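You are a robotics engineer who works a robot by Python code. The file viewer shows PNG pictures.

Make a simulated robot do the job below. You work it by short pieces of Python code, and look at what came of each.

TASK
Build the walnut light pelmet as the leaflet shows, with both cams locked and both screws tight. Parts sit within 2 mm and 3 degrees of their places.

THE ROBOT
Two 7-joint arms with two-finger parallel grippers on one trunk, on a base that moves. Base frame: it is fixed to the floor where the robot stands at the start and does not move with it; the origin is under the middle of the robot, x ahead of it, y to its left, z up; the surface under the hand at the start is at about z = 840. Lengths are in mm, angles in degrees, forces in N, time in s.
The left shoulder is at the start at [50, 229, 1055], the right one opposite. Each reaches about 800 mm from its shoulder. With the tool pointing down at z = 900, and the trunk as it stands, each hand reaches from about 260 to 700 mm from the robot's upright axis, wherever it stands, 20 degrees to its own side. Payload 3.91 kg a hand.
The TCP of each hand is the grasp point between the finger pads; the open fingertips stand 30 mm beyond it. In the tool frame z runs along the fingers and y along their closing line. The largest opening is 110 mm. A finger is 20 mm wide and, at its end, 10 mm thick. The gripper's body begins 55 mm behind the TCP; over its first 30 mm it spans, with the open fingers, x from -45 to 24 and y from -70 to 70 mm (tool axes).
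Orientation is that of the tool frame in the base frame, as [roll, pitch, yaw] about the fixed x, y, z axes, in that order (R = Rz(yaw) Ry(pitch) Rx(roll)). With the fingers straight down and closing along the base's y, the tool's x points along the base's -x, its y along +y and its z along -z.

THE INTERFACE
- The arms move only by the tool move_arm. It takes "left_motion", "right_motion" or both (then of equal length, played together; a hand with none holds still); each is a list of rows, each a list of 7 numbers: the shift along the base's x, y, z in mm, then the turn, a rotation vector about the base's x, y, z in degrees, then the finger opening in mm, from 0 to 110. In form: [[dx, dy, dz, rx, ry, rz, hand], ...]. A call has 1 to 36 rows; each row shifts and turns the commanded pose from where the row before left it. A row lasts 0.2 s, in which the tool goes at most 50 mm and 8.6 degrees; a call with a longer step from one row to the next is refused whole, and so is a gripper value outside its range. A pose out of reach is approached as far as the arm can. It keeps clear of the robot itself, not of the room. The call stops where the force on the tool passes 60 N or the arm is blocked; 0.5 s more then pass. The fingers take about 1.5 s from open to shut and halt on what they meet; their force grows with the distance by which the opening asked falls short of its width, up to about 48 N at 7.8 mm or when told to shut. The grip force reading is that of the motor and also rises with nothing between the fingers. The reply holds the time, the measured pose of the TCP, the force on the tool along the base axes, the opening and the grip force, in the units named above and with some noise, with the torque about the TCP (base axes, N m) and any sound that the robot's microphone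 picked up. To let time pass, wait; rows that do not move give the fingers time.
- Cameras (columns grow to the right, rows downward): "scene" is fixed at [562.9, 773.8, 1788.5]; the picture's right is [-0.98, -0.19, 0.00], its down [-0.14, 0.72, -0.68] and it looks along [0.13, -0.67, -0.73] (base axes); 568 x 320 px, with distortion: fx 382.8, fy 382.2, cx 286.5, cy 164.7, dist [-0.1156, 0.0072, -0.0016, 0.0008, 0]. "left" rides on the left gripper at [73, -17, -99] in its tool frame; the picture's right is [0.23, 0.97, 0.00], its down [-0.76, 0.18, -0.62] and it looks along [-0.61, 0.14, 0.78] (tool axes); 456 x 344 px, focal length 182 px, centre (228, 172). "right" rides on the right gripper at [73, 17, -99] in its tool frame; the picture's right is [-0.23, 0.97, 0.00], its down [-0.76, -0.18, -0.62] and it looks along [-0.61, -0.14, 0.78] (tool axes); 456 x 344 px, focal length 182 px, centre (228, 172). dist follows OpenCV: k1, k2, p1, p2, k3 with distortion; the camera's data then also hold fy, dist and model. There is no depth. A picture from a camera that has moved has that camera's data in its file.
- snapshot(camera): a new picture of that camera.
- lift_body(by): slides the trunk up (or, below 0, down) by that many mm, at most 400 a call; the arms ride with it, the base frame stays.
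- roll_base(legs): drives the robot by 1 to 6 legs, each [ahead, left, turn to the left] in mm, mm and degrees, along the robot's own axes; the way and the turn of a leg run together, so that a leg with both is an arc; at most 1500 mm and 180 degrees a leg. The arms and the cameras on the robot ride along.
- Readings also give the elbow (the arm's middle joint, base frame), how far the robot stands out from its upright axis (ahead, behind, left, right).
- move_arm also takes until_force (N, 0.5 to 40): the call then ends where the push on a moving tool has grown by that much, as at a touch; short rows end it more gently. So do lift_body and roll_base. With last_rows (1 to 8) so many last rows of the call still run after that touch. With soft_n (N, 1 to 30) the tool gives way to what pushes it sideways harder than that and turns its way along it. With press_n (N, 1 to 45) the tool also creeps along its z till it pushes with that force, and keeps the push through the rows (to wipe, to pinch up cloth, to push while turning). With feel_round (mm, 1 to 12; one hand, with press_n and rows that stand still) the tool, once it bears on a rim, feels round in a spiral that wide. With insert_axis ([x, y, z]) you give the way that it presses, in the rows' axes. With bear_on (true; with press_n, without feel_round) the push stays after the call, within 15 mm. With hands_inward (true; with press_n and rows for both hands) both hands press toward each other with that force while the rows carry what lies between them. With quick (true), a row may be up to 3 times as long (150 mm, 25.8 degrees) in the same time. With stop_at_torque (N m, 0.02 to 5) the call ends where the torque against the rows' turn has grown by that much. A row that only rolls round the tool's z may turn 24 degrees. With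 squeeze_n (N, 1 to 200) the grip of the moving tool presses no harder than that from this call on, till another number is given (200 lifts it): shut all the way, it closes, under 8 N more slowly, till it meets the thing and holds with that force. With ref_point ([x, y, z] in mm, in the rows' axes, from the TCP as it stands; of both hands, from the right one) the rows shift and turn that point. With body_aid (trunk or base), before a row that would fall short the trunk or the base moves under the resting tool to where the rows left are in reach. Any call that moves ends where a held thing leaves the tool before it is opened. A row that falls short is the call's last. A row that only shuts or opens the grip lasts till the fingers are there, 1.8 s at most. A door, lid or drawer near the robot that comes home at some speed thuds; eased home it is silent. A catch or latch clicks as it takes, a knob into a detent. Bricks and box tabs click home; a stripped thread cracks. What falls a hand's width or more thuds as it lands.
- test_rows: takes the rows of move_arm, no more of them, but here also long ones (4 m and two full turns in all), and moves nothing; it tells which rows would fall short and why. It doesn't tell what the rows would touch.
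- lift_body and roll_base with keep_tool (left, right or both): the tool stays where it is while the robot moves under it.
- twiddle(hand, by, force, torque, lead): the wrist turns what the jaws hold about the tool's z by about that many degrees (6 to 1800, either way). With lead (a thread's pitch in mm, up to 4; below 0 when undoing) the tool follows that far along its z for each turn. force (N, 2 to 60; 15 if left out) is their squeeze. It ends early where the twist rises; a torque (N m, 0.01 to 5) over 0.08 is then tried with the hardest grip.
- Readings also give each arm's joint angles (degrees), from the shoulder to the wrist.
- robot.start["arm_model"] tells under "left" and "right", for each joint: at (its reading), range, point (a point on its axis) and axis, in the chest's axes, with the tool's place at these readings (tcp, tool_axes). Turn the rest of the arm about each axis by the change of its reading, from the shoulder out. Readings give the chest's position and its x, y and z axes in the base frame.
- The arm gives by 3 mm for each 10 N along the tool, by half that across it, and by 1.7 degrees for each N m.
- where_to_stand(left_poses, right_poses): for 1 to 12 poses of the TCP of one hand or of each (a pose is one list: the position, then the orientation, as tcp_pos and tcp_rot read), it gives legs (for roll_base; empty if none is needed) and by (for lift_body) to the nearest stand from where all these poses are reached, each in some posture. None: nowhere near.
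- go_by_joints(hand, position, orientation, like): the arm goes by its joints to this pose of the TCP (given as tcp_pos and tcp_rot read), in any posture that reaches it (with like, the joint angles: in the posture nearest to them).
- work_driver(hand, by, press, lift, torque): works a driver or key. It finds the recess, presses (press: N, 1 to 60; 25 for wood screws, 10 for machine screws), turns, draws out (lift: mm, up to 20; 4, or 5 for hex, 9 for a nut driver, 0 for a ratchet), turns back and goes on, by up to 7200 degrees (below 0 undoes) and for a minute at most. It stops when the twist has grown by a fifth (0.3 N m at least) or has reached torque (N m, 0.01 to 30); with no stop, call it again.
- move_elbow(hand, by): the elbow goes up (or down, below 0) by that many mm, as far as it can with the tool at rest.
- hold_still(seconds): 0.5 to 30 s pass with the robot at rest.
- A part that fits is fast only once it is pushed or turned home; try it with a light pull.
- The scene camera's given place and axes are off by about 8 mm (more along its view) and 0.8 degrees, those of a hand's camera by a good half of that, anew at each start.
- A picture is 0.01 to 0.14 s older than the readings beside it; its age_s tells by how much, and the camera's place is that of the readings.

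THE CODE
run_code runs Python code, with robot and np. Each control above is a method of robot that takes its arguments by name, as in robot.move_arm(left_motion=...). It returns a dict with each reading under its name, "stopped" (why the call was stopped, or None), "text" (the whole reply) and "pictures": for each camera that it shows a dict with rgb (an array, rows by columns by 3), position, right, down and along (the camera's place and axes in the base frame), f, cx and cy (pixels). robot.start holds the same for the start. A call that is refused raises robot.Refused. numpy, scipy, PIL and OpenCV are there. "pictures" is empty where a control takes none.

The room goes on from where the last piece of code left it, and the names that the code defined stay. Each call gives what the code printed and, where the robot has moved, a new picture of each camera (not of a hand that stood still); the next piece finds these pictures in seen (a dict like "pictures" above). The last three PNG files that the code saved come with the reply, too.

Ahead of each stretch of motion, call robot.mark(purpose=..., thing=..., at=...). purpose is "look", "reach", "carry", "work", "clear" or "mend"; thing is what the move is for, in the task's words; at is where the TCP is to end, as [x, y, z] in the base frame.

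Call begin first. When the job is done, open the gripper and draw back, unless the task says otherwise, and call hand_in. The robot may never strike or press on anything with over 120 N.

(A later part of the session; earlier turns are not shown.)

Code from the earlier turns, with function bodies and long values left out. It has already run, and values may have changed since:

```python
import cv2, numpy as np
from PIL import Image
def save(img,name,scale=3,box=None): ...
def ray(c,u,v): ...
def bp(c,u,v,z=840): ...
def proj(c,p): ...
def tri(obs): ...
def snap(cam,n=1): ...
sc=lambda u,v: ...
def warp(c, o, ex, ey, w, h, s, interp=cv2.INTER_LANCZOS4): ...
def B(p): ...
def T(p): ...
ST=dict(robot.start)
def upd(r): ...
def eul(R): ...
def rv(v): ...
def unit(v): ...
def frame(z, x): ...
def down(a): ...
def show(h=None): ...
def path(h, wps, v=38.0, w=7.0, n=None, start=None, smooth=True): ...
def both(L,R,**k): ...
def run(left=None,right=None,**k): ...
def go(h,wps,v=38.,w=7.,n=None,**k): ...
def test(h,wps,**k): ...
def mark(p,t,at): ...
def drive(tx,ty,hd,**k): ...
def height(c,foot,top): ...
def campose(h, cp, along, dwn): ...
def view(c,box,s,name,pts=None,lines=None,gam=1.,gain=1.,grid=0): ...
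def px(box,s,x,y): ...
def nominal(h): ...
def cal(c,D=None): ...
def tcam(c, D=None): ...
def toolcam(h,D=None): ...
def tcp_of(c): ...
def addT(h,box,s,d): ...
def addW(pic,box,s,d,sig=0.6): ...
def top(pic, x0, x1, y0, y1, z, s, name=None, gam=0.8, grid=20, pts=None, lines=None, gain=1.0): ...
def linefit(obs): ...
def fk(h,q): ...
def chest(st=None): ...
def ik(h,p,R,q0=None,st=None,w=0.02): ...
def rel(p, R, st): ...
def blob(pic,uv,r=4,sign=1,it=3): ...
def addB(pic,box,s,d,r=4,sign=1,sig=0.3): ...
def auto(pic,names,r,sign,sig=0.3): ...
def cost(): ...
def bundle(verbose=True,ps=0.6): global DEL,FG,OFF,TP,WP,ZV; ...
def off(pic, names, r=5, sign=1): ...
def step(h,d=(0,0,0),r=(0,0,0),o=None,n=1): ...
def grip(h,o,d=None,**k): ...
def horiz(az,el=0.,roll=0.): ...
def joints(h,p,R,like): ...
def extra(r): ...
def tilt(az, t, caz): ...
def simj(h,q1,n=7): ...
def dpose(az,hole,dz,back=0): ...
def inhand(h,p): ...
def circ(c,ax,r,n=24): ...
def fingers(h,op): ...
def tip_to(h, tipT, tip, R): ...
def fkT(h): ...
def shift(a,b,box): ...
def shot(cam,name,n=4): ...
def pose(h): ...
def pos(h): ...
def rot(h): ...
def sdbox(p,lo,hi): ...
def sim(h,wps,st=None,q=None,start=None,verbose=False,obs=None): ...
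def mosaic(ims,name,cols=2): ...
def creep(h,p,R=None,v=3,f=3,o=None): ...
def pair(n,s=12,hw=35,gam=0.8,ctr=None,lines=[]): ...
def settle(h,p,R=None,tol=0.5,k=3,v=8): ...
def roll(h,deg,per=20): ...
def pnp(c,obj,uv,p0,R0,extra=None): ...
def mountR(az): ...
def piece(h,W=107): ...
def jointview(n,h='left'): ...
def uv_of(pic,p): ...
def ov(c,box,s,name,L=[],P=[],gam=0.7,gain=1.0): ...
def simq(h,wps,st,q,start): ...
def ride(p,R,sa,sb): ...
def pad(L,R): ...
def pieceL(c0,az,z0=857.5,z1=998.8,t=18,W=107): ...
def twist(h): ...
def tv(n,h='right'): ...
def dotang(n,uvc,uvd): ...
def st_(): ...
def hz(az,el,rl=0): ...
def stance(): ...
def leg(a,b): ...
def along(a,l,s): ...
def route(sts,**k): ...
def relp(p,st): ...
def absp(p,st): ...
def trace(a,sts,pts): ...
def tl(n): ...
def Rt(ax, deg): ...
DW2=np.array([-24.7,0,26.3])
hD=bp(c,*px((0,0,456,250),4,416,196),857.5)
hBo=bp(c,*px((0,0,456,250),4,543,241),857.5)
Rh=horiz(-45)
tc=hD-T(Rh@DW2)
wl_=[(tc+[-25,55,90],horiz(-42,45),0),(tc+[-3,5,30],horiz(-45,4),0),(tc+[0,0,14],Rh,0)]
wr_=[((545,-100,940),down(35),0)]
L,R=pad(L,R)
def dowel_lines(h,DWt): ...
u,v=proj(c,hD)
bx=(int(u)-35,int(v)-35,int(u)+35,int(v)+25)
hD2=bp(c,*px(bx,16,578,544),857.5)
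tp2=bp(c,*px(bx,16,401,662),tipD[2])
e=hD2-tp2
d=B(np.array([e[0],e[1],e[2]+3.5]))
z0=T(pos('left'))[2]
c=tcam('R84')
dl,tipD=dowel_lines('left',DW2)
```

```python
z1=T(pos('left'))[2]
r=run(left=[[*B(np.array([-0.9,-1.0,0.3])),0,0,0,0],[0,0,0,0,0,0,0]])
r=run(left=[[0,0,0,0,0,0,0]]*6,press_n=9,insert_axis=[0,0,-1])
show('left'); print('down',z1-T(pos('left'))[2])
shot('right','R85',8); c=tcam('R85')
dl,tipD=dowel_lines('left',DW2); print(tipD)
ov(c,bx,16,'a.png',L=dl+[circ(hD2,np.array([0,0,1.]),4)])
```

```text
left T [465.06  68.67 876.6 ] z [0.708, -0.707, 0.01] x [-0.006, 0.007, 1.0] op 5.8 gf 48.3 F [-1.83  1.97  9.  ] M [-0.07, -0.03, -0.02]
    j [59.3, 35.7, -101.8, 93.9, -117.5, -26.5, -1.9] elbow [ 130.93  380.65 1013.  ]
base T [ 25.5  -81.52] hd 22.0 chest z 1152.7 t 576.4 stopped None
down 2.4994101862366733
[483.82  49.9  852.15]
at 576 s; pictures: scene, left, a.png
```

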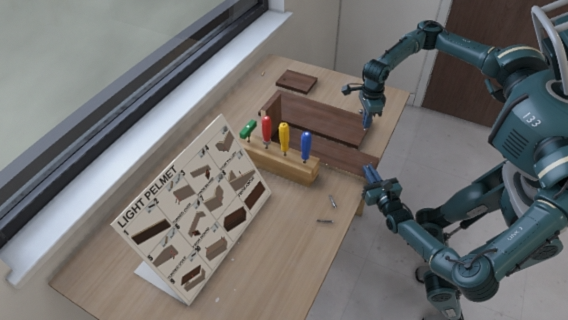

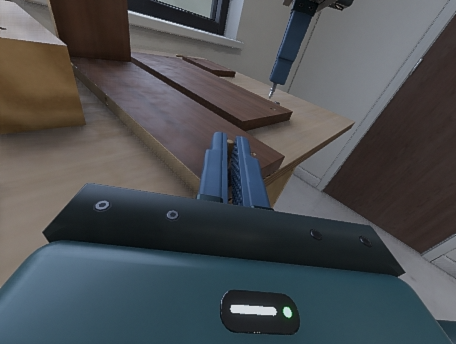

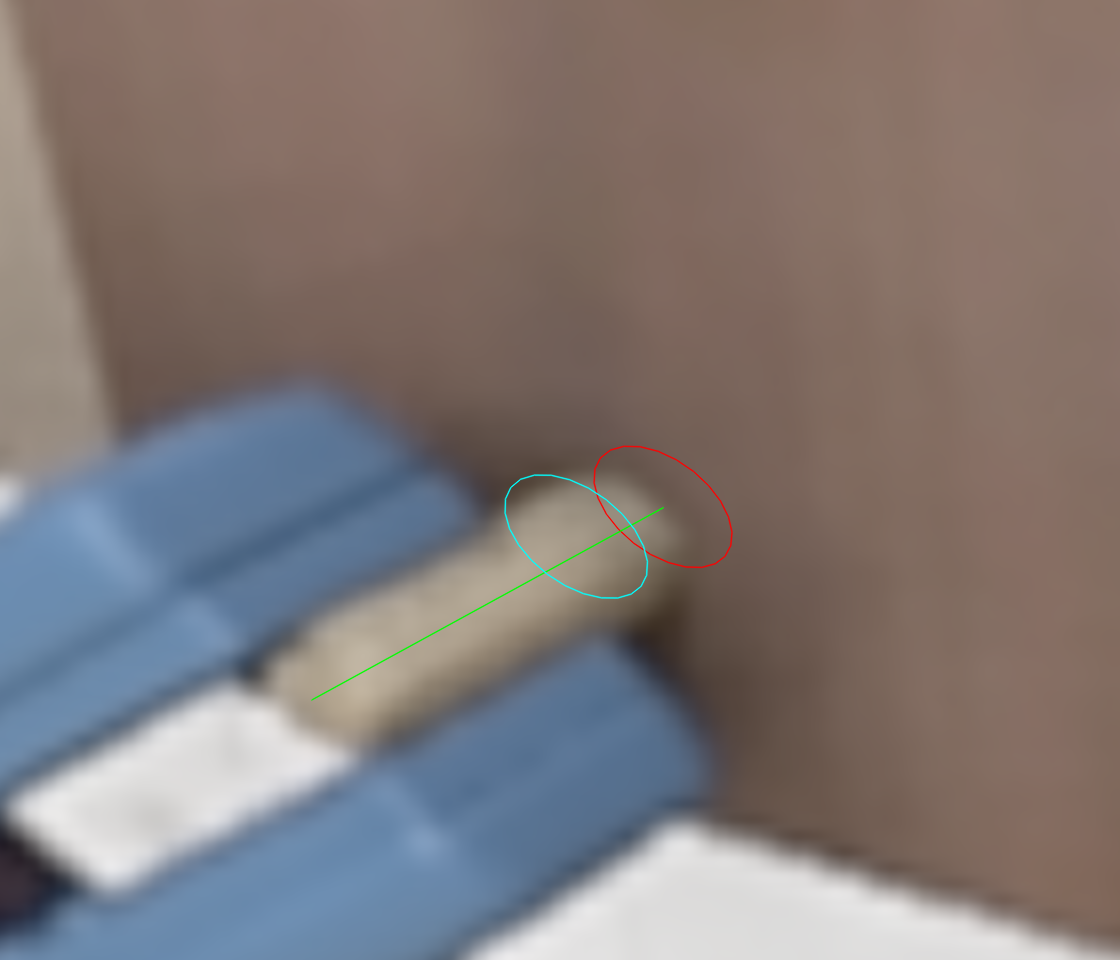

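```python
r=run(left=[[0,0,0,0,0,0,0]]*6,press_n=17,insert_axis=[0,0,-1])
show('left'); print('down',z1-T(pos('left'))[2])
shot('right','R86',8); c=tcam('R86')
dl,tipD=dowel_lines('left',DW2); print(tipD)
ov(c,bx,16,'a.png',L=dl+[circ(hD2,np.array([0,0,1.]),4)])
```

```text
left T [464.81  68.44 873.06] z [0.708, -0.706, 0.024] x [-0.017, 0.017, 1.0] op 5.8 gf 47.8 F [-2.68  2.76 15.1 ] M [-0.17, -0.2, 0.0]
    j [59.0, 35.1, -102.2, 92.7, -118.2, -28.1, -1.4] elbow [ 136.11  378.62 1011.7 ]
base T [ 25.5  -81.52] hd 22.0 chest z 1152.8 t 577.9 stopped None
down 6.037567597936004
[483.86  49.46 849.  ]
at 578 s; pictures: scene, left, a.png
```

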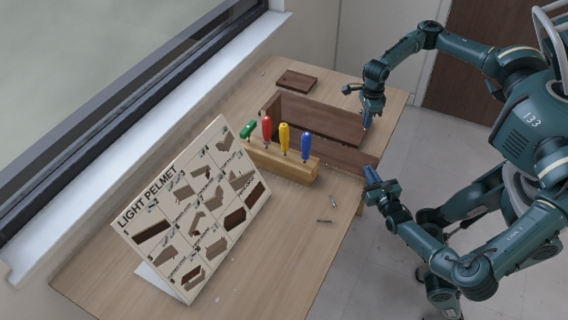

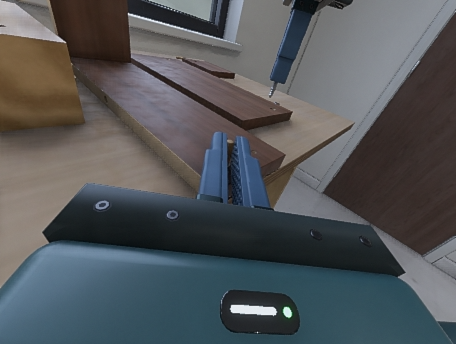

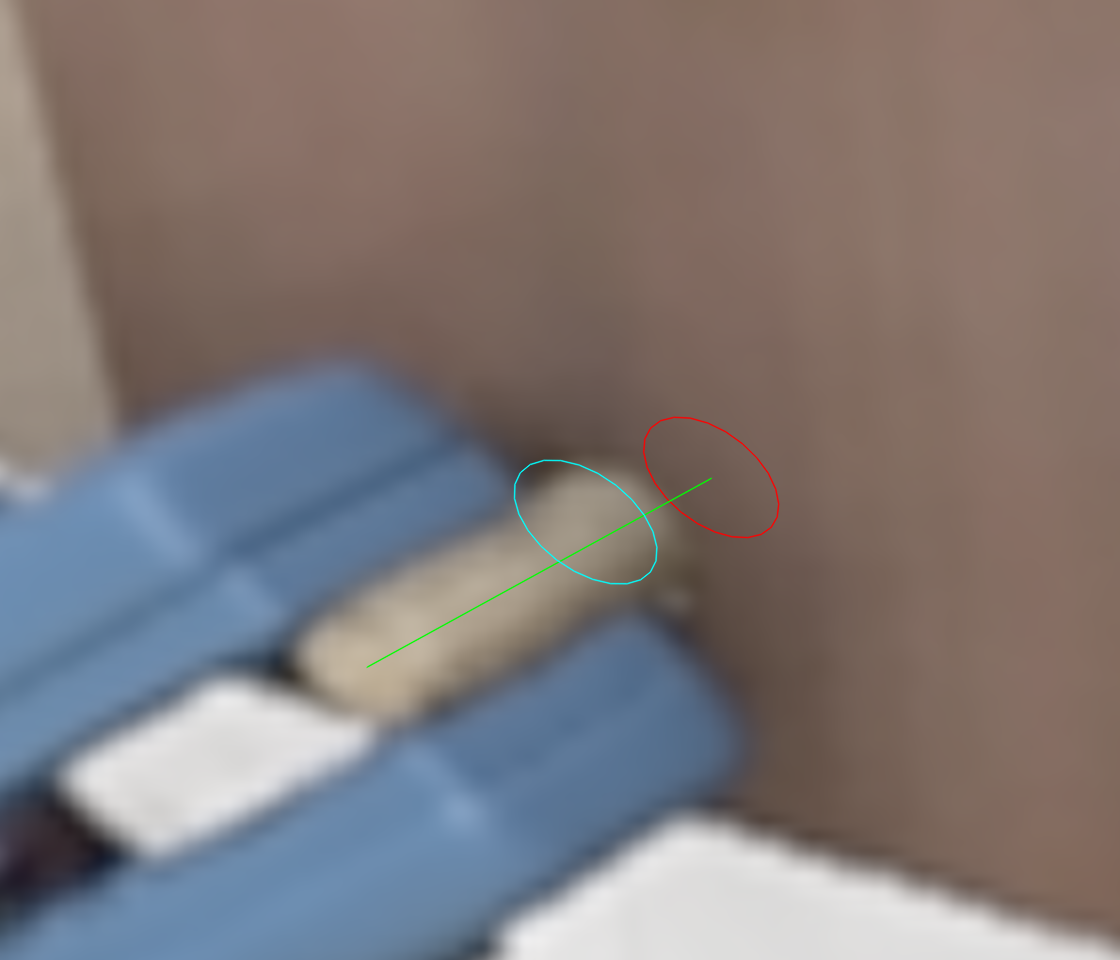

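```python
mark('clear','dowel',(440,110,960))
r=run(left=[[0,0,2.5,0,0,0,0],[0,0,0,0,0,0,24]])
shot('right','R87',6); c=tcam('R87')
p=T(pos('left'))
hD3=np.array([483.3,49.8,857.5])
wl_=[(p+[-8,8,22],horiz(-45,3),24),(p+[-20,35,80],horiz(-42,45),10),(hD3+[-4,6,85],down(-38),0),(hD3+[0,0,64],down(-38),0)]
sim('left',wl_)
L=path('left',wl_,v=30); print(robot.test_rows(left_motion=L)['text'][:200])
mark('reach','dowel',hD3+[0,0,54])
r=run(left=L); show('left')
shot('right','R88',6); shot('left','L88',4); c=tcam('R88')
ft=T(pos('left')+rot('left')[:,2]*30)
ov(c,(20,80,110,160),13,'a.png',L=[circ(hD3,np.array([0,0,1.]),4),circ(hD3+[0,0,22],np.array([0,0,1.]),4)],P=[ft,[ft[0],ft[1],879.5]])
```

```text
left end q [ 84.84   3.52 -90.52  74.81 -94.75  87.84  11.41] el [ 273.16  264.47 1124.47] err 0 near: {'hand-table': (38, 0)}
every row is in reach
left T [483.91  51.13 918.91] z [-0.003, -0.0, -1.0] x [0.786, -0.618, -0.002] op 0.0 gf 37.0 F [-0.46 -0.55  0.3 ] M [0.03, -0.02, 0.01]
    j [80.2, 4.1, -84.3, 74.9, -100.6, 92.5, 10.1] elbow [ 268.2  259.3 1099.5]
base T [ 25.5  -81.52] hd 22.0 chest z 1151.0 t 582.3 stopped None
at 582 s; pictures: scene, left, a.png
```

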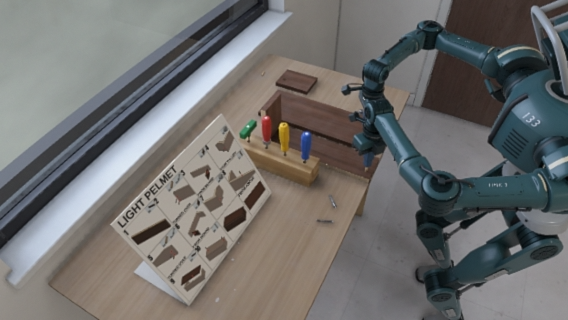

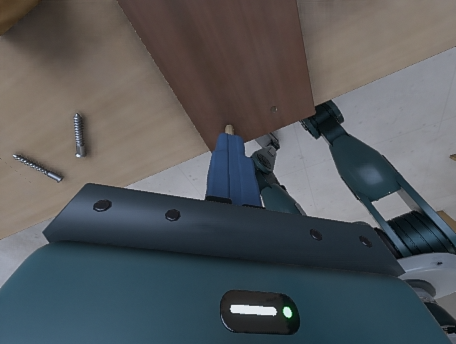

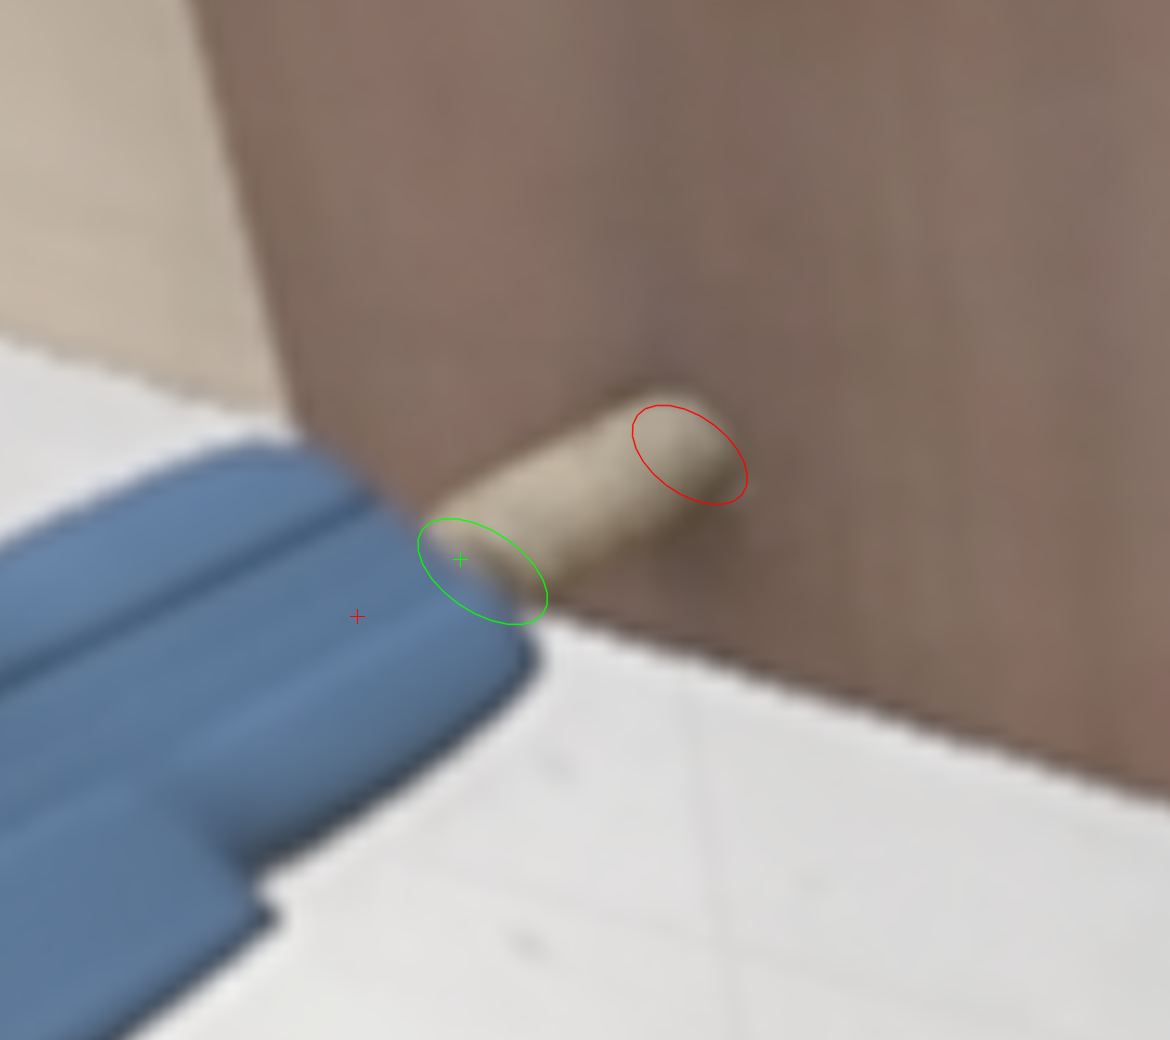

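```python
mark('work','dowel',hD3+[0,0,48])
r=run(left=[[0,0,-3,0,0,0,0]]*6,until_force=4)
za=T(pos('left'))[2]
r=run(left=[[0,0,0,0,0,0,0]]*8,press_n=36)
show('left'); print('touch',za,'home',T(pos('left'))[2], 'dowel shows',T(pos('left'))[2]-30-857.5)
```

```text
STOP stopped in row 6 (left hand): the force on the tool changed by as much as was asked; the commanded pose now lies on the row's line, as far along as the tool got
left T [483.98  50.01 905.52] z [0.003, 0.001, -1.0] x [0.787, -0.616, 0.002] op 0.0 gf 36.9 F [-4.53  4.09 35.5 ] M [0.07, 0.2, 0.02]
    j [78.9, 3.9, -85.2, 74.2, -101.8, 90.7, 9.7] elbow [ 270.01  260.24 1094.1 ]
base T [ 25.5  -81.52] hd 22.0 chest z 1151.5 t 585.6 stopped None
touch 909.5930385243524 home 905.5168604459558 dowel shows 18.016860445955786
at 586 s; pictures: scene, left
```

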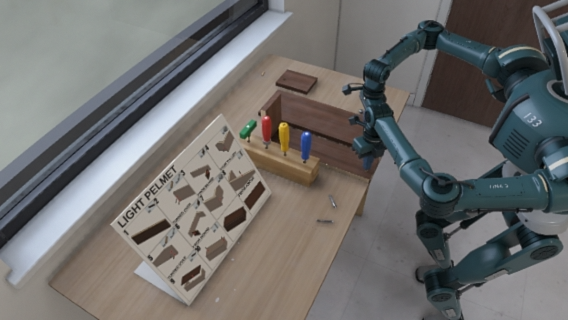

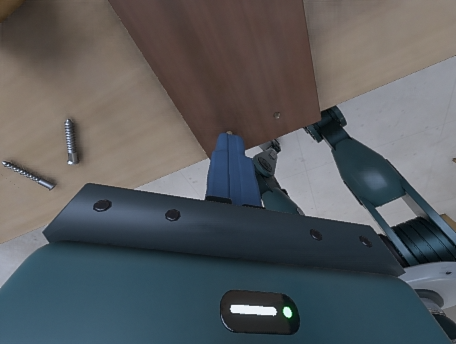

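```python
shot('left','L89',4); c=tcam('L89')
bb=blob(c,(277,115),r=4) if False else None
ov(c,(262,100,292,130),25,'b.png',P=[[483.3,6,857.5]])
hB3=np.array([483.3,6.0,857.5])
p=T(pos('left'))
wl_=[(p+[0,0,35],down(-38),0),((492,130,955),down(-5),10),((500,200,950),down(25),20)]
wr_=[((520,-70,945),down(42),0),(hB3+[2,-12,85],down(56),0),(hB3+[0,0,54+12],down(58),0)]
sim('left',wl_); sim('right',wr_)
L=path('left',wl_,v=30); R=path('right',wr_,v=14); R=[[0,0,0,0,0,0,0]]*3+[list(x) for x in R]; L,R=pad(L,R)
mark('carry','cam bolt',hB3+[0,0,54])
r=run(left=L,right=R); show()
shot('left','L90',6); shot('right','R90',6)
tipB=T(pos('right')+rot('right')@np.array([0,0,54.]))
ls_=[circ(hB3,np.array([0,0,1.]),2.5),np.array([tipB,T(pos('right'))])]
cl=tcam('L90'); u,v=proj(cl,hB3); bl=(int(u)-25,int(v)-25,int(u)+25,int(v)+20)
a=ov(cl,bl,18,None,L=ls_,P=[tipB,[tipB[0],tipB[1],857.5]])
cr=tcam('R90'); br=(206,100,256,145)
b=ov(cr,br,18,None,L=ls_,P=[tipB,[tipB[0],tipB[1],857.5]])
Image.fromarray(np.hstack([a,b])).save('a.png')
```

```text
left end q [  81.8    18.4   -78.58   72.17 -100.15   95.91   55.47] el [ 232.51  334.58 1112.58] err 0 near: {'hand-drivers': (33, 6)}
right end q [  85.95   29.09  -91.62   97.62   86.02  -86.92 -147.31] el [ 467.07 -293.82 1131.14] err 0 near: {}
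left T [501.02 200.52 930.86] z [-0.005, -0.003, -1.0] x [0.906, 0.423, -0.006] op 19.9 gf 0.2 F [0.64 0.29 0.3 ] M [-0.06, 0.04, -0.01]
    j [80.0, 18.8, -79.9, 71.1, -100.8, 93.5, 54.1] elbow [ 230.33  332.51 1109.6 ]
right T [486.01   7.45 922.06] z [-0.005, -0.004, -1.0] x [0.531, 0.847, -0.006] op 4.6 gf 47.9 F [-0.19 -0.06 -0.4 ] M [0.0, 0.0, 0.0]
    j [84.5, 28.0, -90.8, 95.9, 85.1, -87.3, -147.9] elbow [ 469.18 -293.31 1130.2 ]
base T [ 25.5  -81.52] hd 22.0 chest z 1156.6 t 588.9 stopped None
at 589 s; pictures: scene, right, left, b.png, a.png
```

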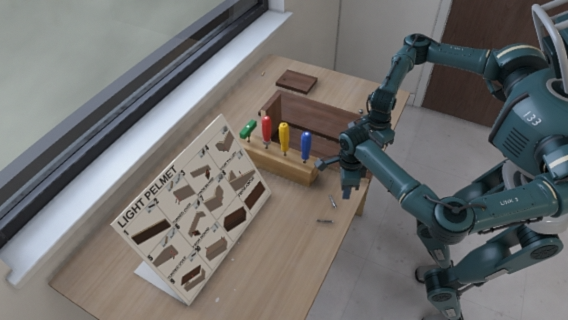

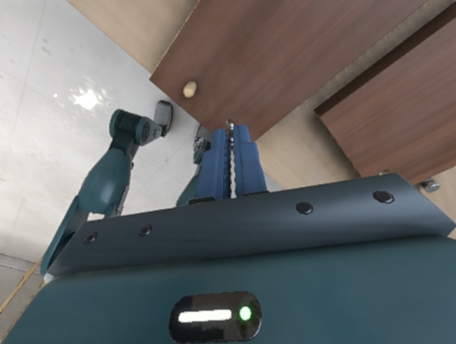

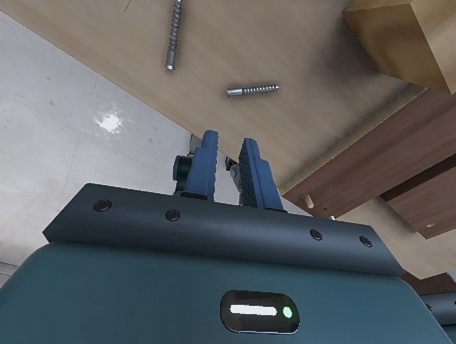

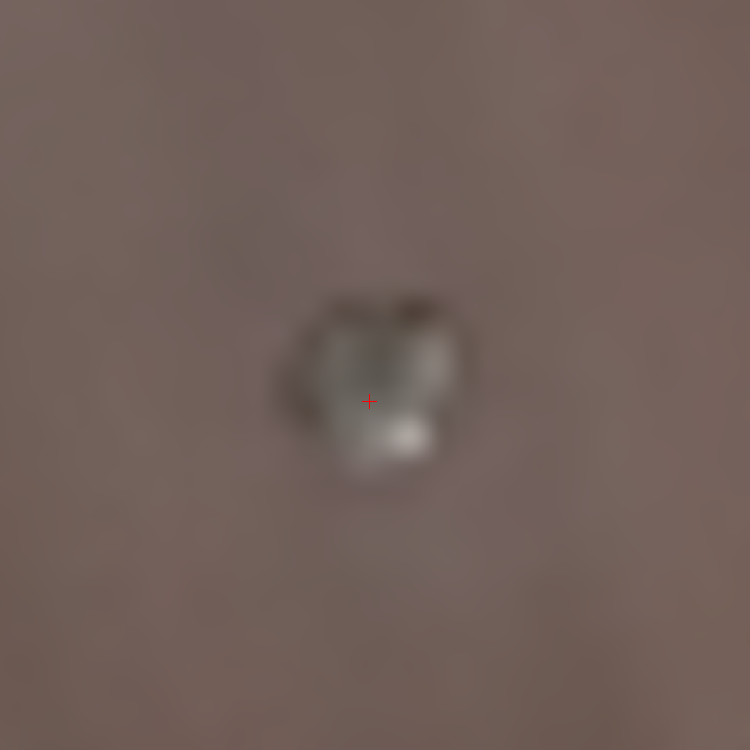

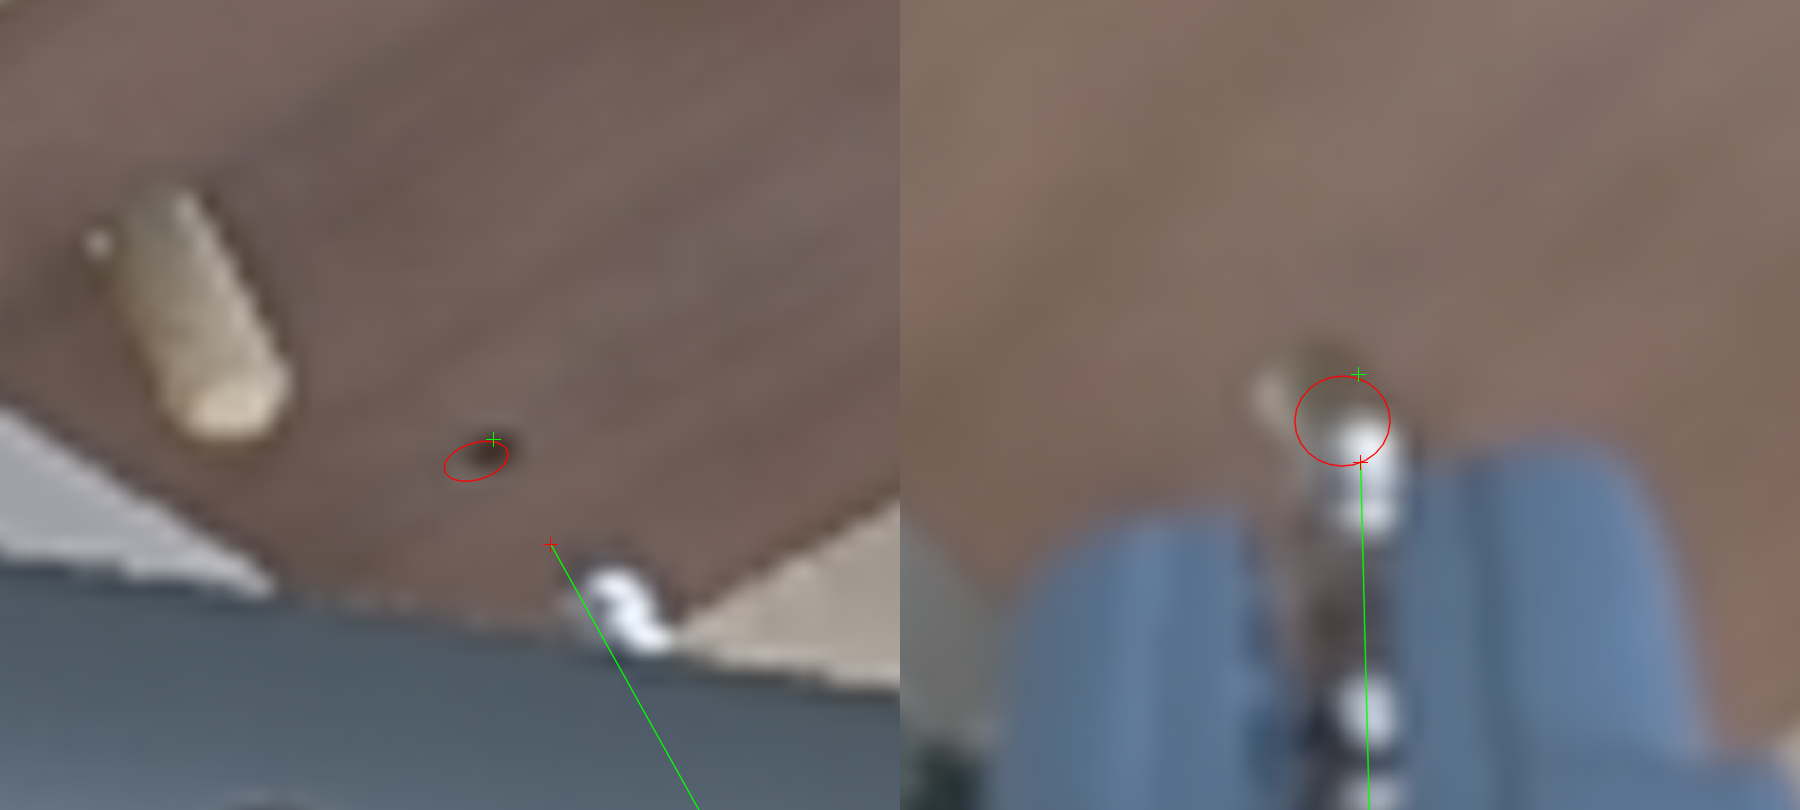

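```python
h_r=bp(cr,*px(br,18,410,390),857.5); h_l=bp(cl,*px(bl,18,483,453),857.5); t_l=bp(cl,*px(bl,18,563,541),tipB[2])
print(h_r-tipB, h_l-t_l)
e=h_r-tipB
d=B(np.array([e[0],e[1],e[2]+3.0]))
r=run(right=[[*(d*f),0,0,0,0] for f in (0.5,0.35,0.15,0,0)])
show('right')
shot('left','L91',6); shot('right','R91',6)
def boltview(nl,nr):
    tipB=T(pos('right')+rot('right')@np.array([0,0,54.]))
    ls_=[circ(h_r,np.array([0,0,1.]),2.5),np.array([tipB,T(pos('right'))])]
    a=ov(tcam(nl),bl,18,None,L=ls_,P=[tipB,[tipB[0],tipB[1],857.5]])
    b=ov(tcam(nr),br,18,None,L=ls_,P=[tipB,[tipB[0],tipB[1],857.5]])
    Image.fromarray(np.hstack([a,b])).save('a.png'); print(tipB)
boltview('L91','R91')
```

```text
[ -2.39   1.15 -10.57] [ -2.27  -0.33 -10.57]
right T [482.9    7.71 914.85] z [-0.004, -0.002, -1.0] x [0.533, 0.846, -0.004] op 4.6 gf 48.5 F [ 0.62  0.39 -0.1 ] M [-0.01, -0.0, 0.02]
    j [83.7, 27.7, -91.2, 96.0, 84.3, -86.6, -147.4] elbow [ 464.95 -289.54 1122.9 ]
base T [ 25.5  -81.52] hd 22.0 chest z 1156.6 t 590.0 stopped None
[482.71   7.6  860.85]
at 590 s; pictures: scene, right, a.png
```

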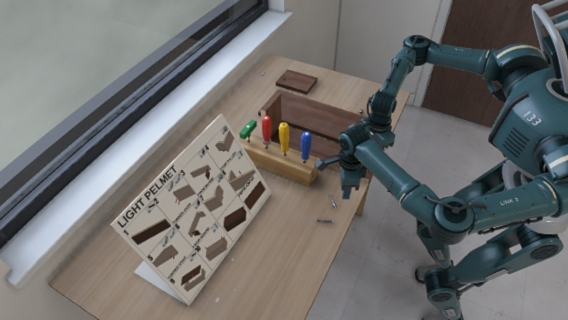

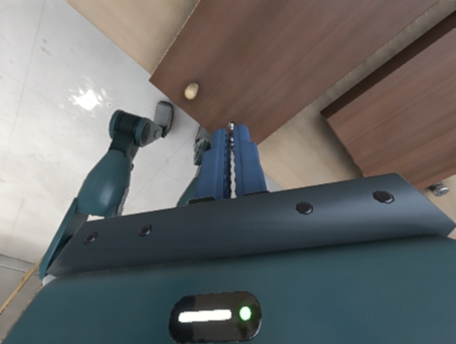

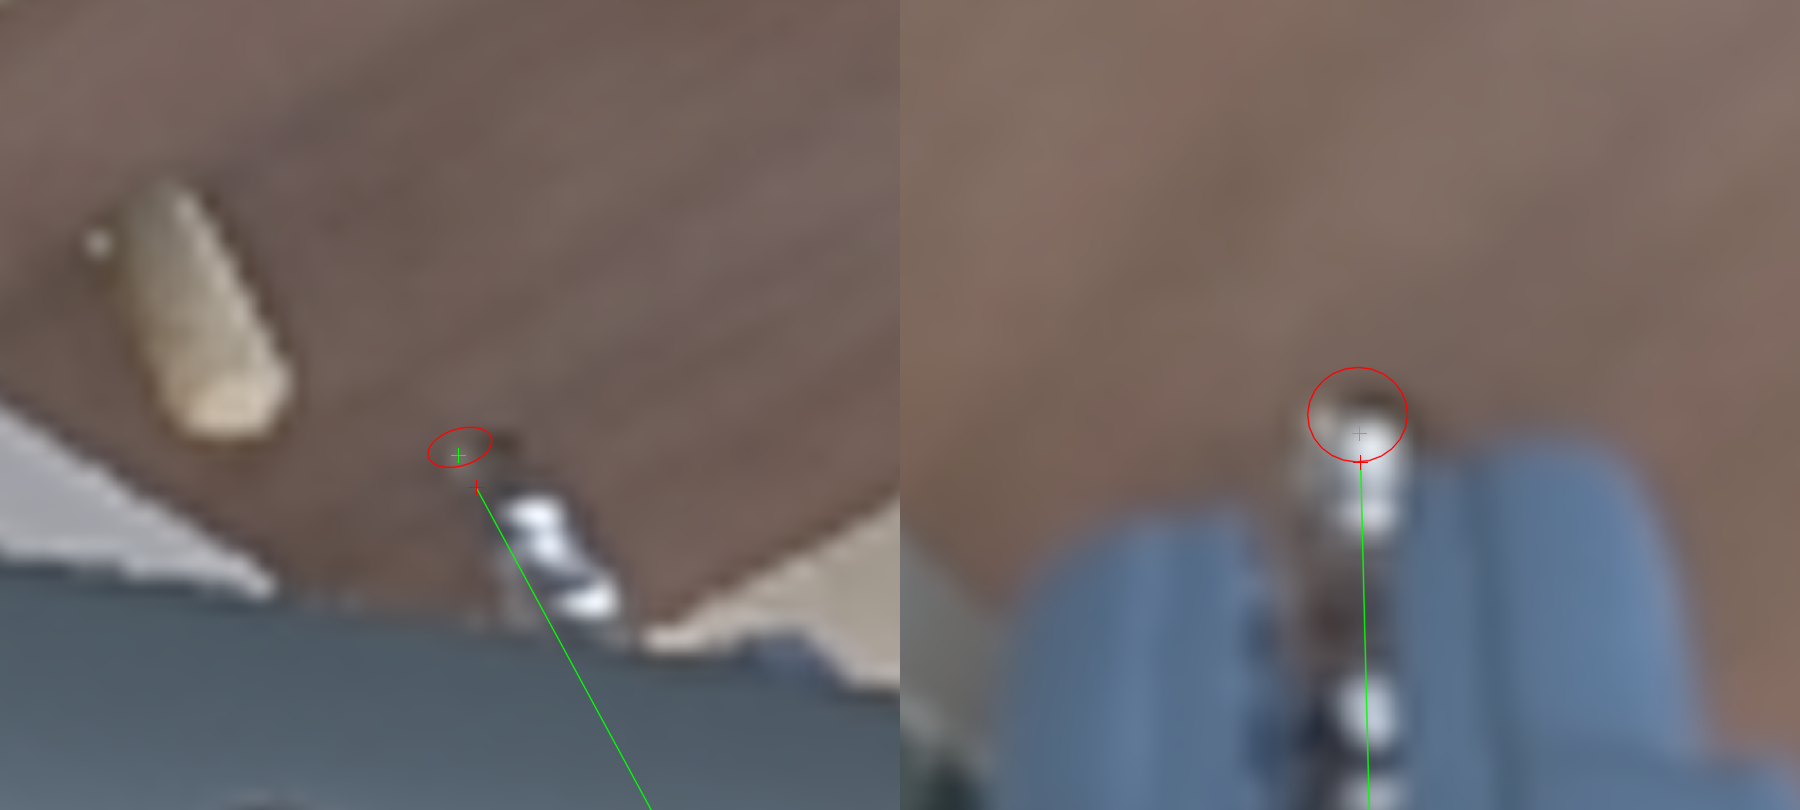

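```python
mark('work','cam bolt',T(pos('right'))+[0,0,-7])
r=run(right=[[0,0,-1.2,0,0,0,0]]*8,until_force=4)
show('right')
r=run(right=[[0,0,0,0,0,0,0]]*4,press_n=12)
show('right')
shot('left','L92',6); shot('right','R92',6); boltview('L92','R92')
print(ST["right joints allow a turn about the tool's z of"])
```

```text
STOP stopped in row 7 (right hand): the force on the tool changed by as much as was asked; the commanded pose now lies on the row's line, as far along as the tool got
right T [482.68   8.07 909.71] z [-0.005, -0.001, -1.0] x [0.531, 0.848, -0.004] op 4.6 gf 47.9 F [-0.2  -0.37  0.7 ] M [-0.0, 0.01, 0.0]
    j [83.2, 27.6, -91.3, 95.9, 83.9, -86.3, -147.5] elbow [ 467.45 -288.81 1121.8 ]
base T [ 25.5  -81.52] hd 22.0 chest z 1156.6 t 591.9 stopped stopped in row 7 (right hand): the force on the tool changed by as much as was asked; the commanded pose now lies on the row's line, as far along as the tool got
right T [482.82   7.73 911.48] z [-0.003, 0.0, -1.0] x [0.531, 0.847, -0.001] op 4.6 gf 48.1 F [-1.98 -0.37  9.9 ] M [0.0, 0.13, -0.02]
    j [83.1, 27.7, -91.2, 95.8, 83.7, -86.2, -147.6] elbow [ 464.86 -292.8  1121.6 ]
base T [ 25.5  -81.52] hd 22.0 chest z 1157.2 t 592.8 stopped None
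[482.69   7.74 857.49]
[320.0, -20.0]
at 593 s; pictures: scene, right, a.png
```

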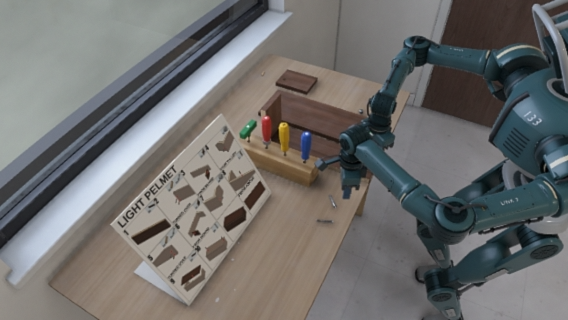

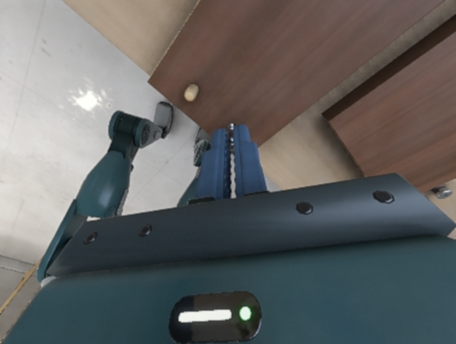

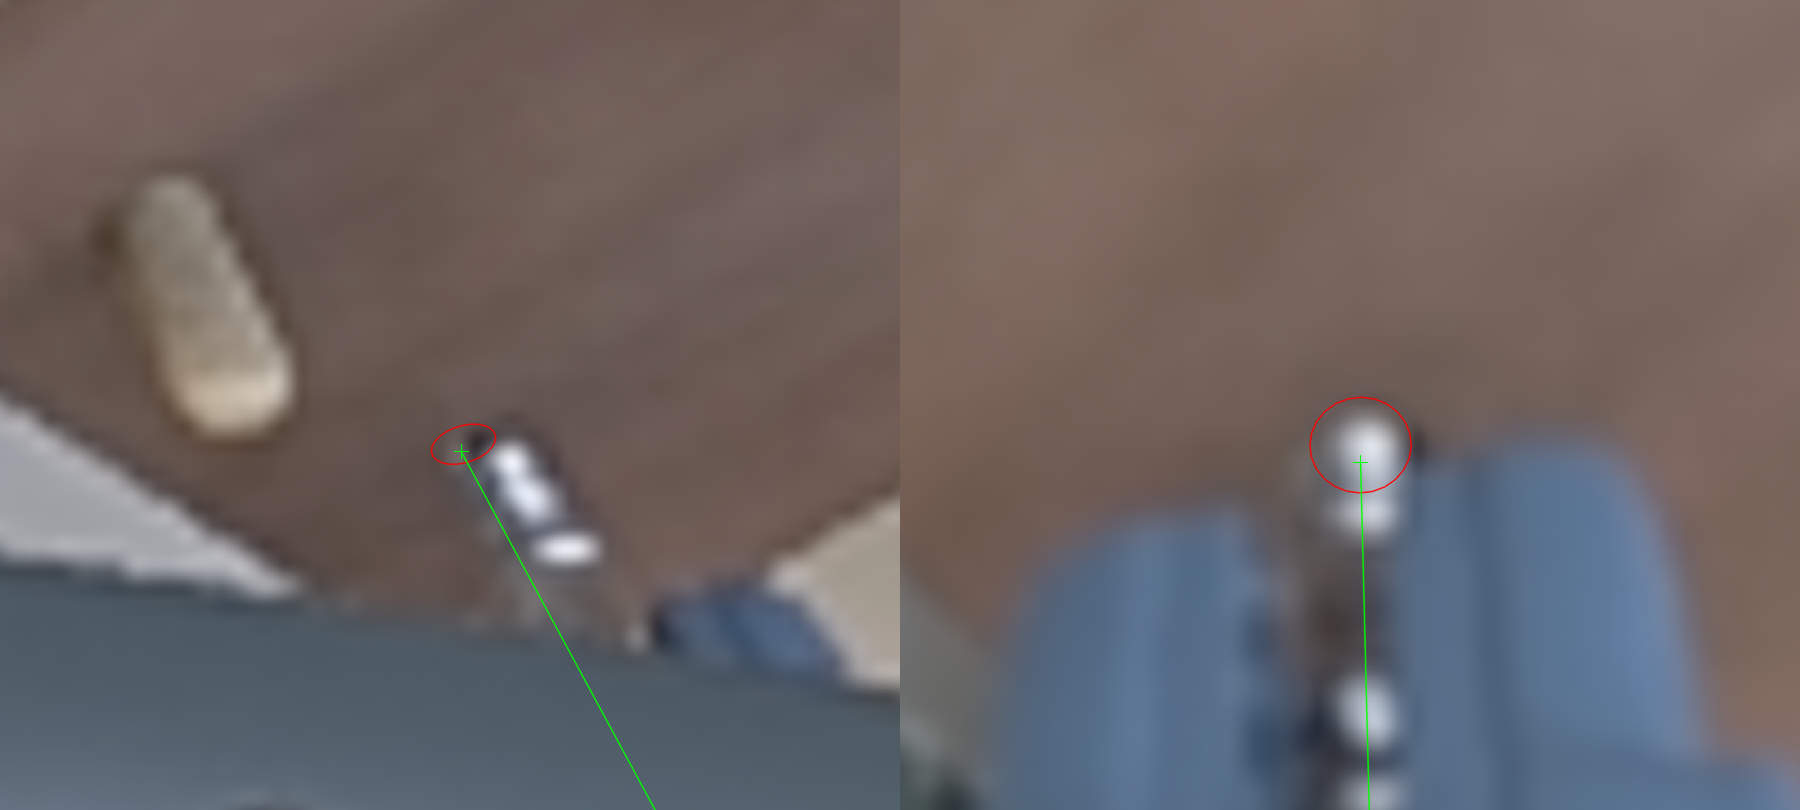

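```python
zt=rot('right')[:,2].copy(); zv=np.array([0,0,-1.])
z0=T(pos('right'))[2]
r=run(right=[[0,0,0,*(zv*(310/22)),0]]*22,press_n=14)
show('right'); print('down',z0-T(pos('right'))[2])
shot('left','L93',6); shot('right','R93',6); boltview('L93','R93')
```

```text
right T [483.47   7.66 904.55] z [0.002, -0.01, -1.0] x [-0.314, 0.949, -0.01] op 4.6 gf 48.1 F [ 0.06 -2.69 12.1 ] M [-0.1, 0.01, 0.08]
    j [60.5, 22.7, -62.5, 95.5, 63.4, -106.5, 156.0] elbow [ 437.28 -277.21 1020.4 ]
base T [ 25.5  -81.52] hd 22.0 chest z 1157.2 t 597.7 stopped None
down 6.934223054875247
[483.57   7.12 850.55]
at 598 s; pictures: scene, right, a.png
```

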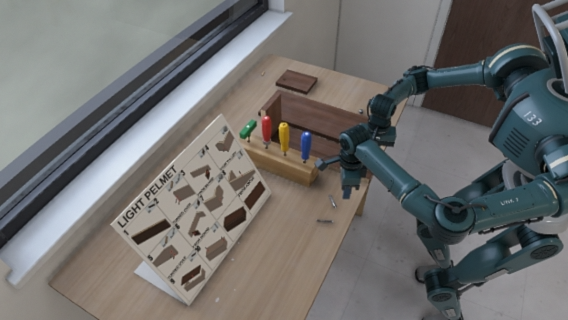

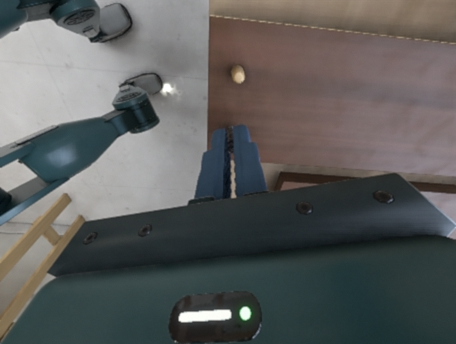

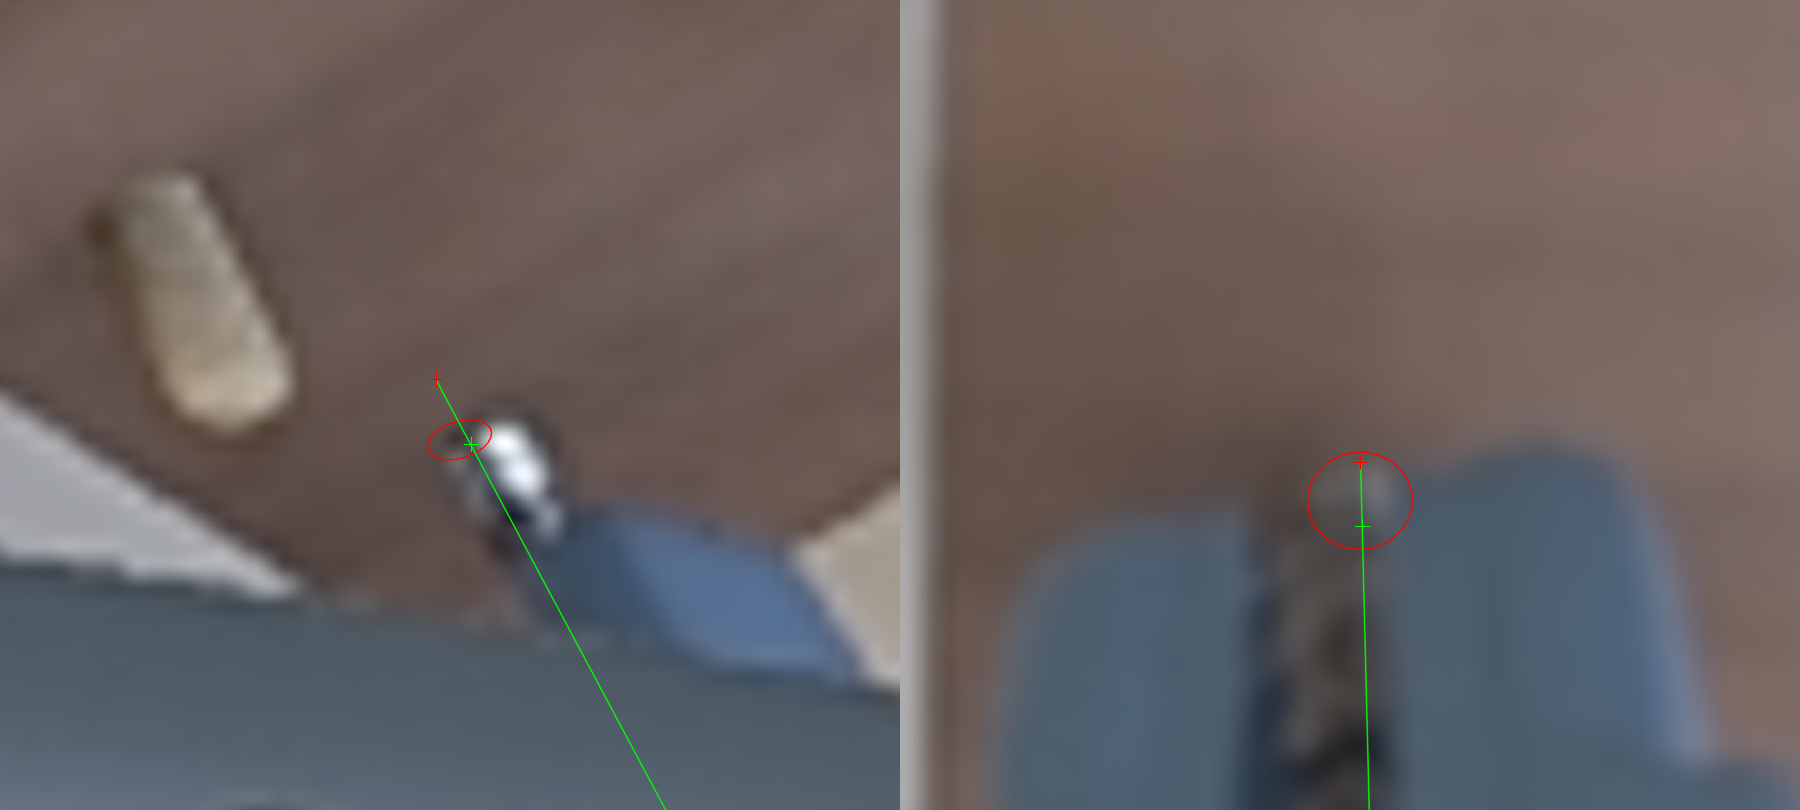

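```python
mark('clear','cam bolt',(500,-20,1080))
r=run(right=[[0,0,4,0,0,0,0],[0,0,0,0,0,0,22]])
show('right')
s0=stance(); S1=(130,115,10)
p=T(pos('right'))
pr_t=absp(relp((690,60,1078),S1),s0); print(pr_t)
wr_=[(p+[0,0,40],rot('right'),24),(p+[10,-15,110],down(135),40),(pr_t,down(180+s0[2]-S1[2]),46)]
wl_=[(absp((400,240,1050),s0),down(s0[2]+20),30)]
sim('right',wr_); sim('left',wl_)
L=path('left',wl_,v=25); R=path('right',wr_); L,R=pad(L,R)
mark('reach','cross screwdriver',(726,148,1078))
r=run(left=L,right=R)
shot('left','L94',3); shot('right','R94',3)
route([S1])
go('right',[((726,147.5,1078),down(180),46)])
show()
shot('right','R95',3)
yl=[np.array([[726,148,1035],[725.8,147.9,907.5]])]+[circ(np.array([726,148,1035.]),np.array([0,0,1.]),12)]
ov(tcam('R95'),(150,60,310,200),6,'a.png',L=yl)
```

```text
right T [483.67   6.6  903.56] z [-0.004, -0.003, -1.0] x [-0.314, 0.95, -0.001] op 21.8 gf 0.1 F [-0.1  0.7 -1.2] M [0.0, 0.0, -0.01]
    j [60.1, 23.0, -62.4, 95.8, 63.4, -106.1, 155.9] elbow [ 439.75 -283.16 1020.7 ]
base T [ 25.5  -81.52] hd 22.0 chest z 1156.5 t 598.3 stopped None
[ 584.7   -18.89 1078.  ]
right end q [  85.92   23.82  -61.17   74.29   78.17 -114.91   56.91] el [ 468.01 -267.45 1145.43] err 0 near: {}
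left end q [ 85.91  56.31 -68.82 115.36 -84.3  107.01  79.48] el [  67.17  449.32 1150.33] err 0 near: {}
left T [ 489.44  420.23 1050.49] z [-0.0, -0.001, -1.0] x [0.869, 0.495, -0.001] op 29.1 gf 0.1 F [-0.26 -0.18 -1.2 ] M [0.04, -0.01, 0.02]
    j [86.1, 57.4, -69.1, 114.9, -84.3, 106.8, 78.0] elbow [ 283.6   620.65 1151.5 ]
right T [ 726.94  146.55 1077.27] z [-0.005, -0.004, -1.0] x [-1.0, 0.002, 0.005] op 45.6 gf 0.1 F [0.26 0.18 0.4 ] M [-0.02, -0.03, 0.04]
    j [98.0, 6.1, -81.3, 47.0, 89.4, -102.7, 51.2] elbow [ 528.57  -67.77 1207.7 ]
base T [135.58 109.97] hd 9.6 chest z 1157.3 t 605.2 stopped None
at 605 s; pictures: scene, right, left, a.png
```

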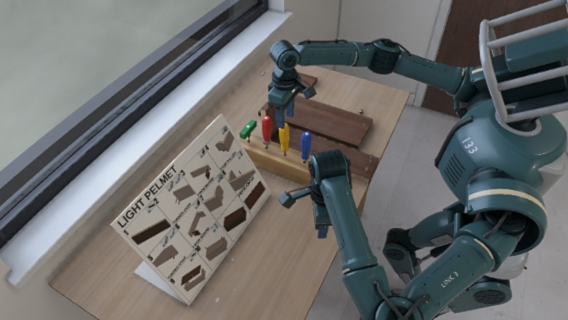

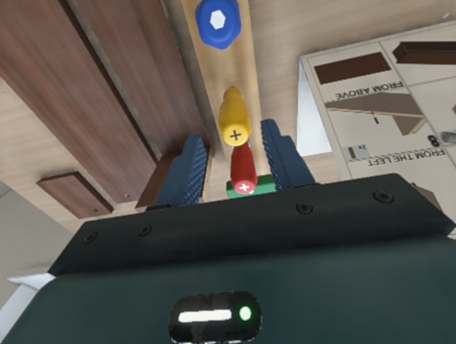

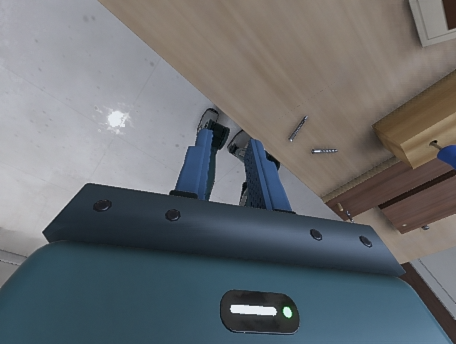

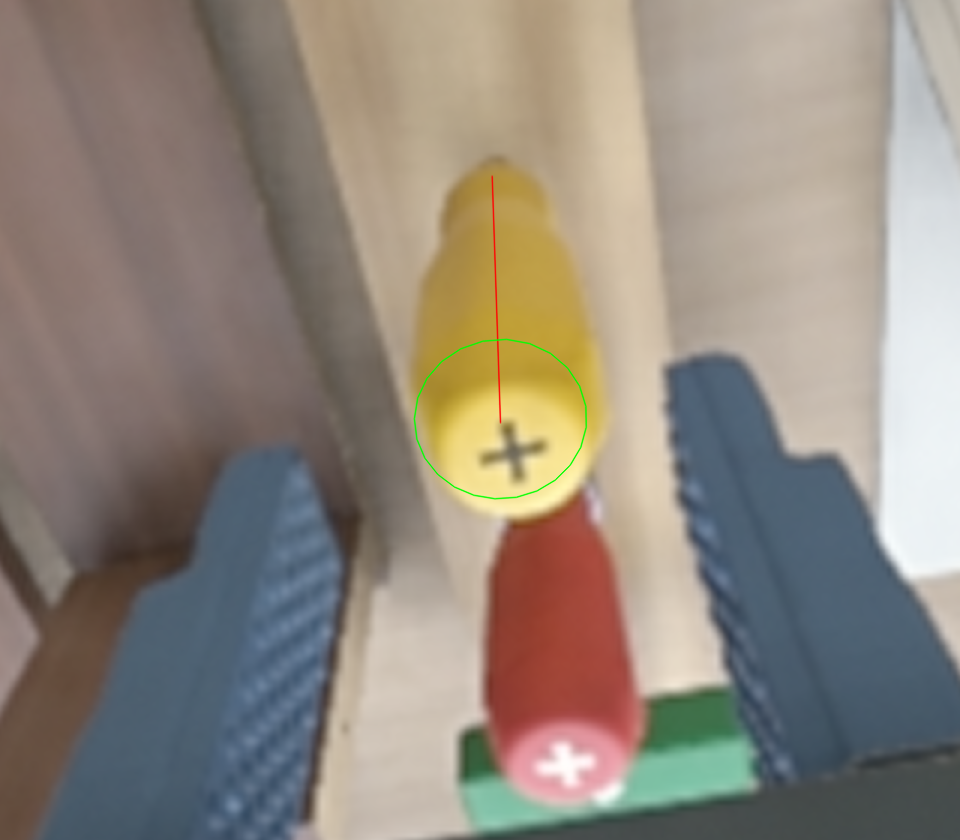

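```python
c=tcam('R95'); topY=bp(c,*px((150,60,310,200),6,513,452),1035); print(topY)
botY=np.array([724.5,148.2,845.]); axY=unit(botY-topY)
def along_axis(axT,caz):
    z=B(np.array(axT,float)); x=B(np.array([np.cos(np.radians(caz)),np.sin(np.radians(caz)),0.])); x=unit(x-z*(x@z)); return np.column_stack([x,np.cross(z,x),z])
RYg=along_axis(axY,180); tg=topY+axY*49
mark('reach','cross screwdriver',tg)
go('right',[(tg-axY*60,RYg,44),(tg-axY*16,RYg,44)],v=28)
r=go('right',[(tg,RYg,44)],v=5,until_force=5)
grip('right',0,squeeze_n=200)
show('right')
p=T(pos('right')); Rg=rot('right').copy()
mark('carry','cross screwdriver',(483.5,7,1040))
wr_=[(p+[0,0,40],Rg,0),(p+[-1,0,82],down(180),0),((715,90,1075),down(180),0),((600,30,1070),down(180),0),((483.5,7,1050),down(180),0)]
sim('right',wr_)
```

```text
[ 730.84  148.85 1035.  ]
right T [729.93 148.67 986.67] z [-0.041, -0.009, -0.999] x [-0.999, -0.002, 0.041] op 26.8 gf 48.1 F [ 0.25 -0.14  0.1 ] M [0.02, 0.01, 0.0]
    j [90.1, 5.8, -85.1, 46.3, 88.1, -95.4, 50.2] elbow [ 531.05  -64.86 1158.3 ]
base T [135.56 110.07] hd 9.6 chest z 1156.3 t 608.6 stopped None
right end q [  94.8    48.57  -76.78  129.47  103.33 -100.83   92.15] el [ 475.19 -287.4  1179.23] err 0 near: {}
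at 609 s; pictures: scene, right
```

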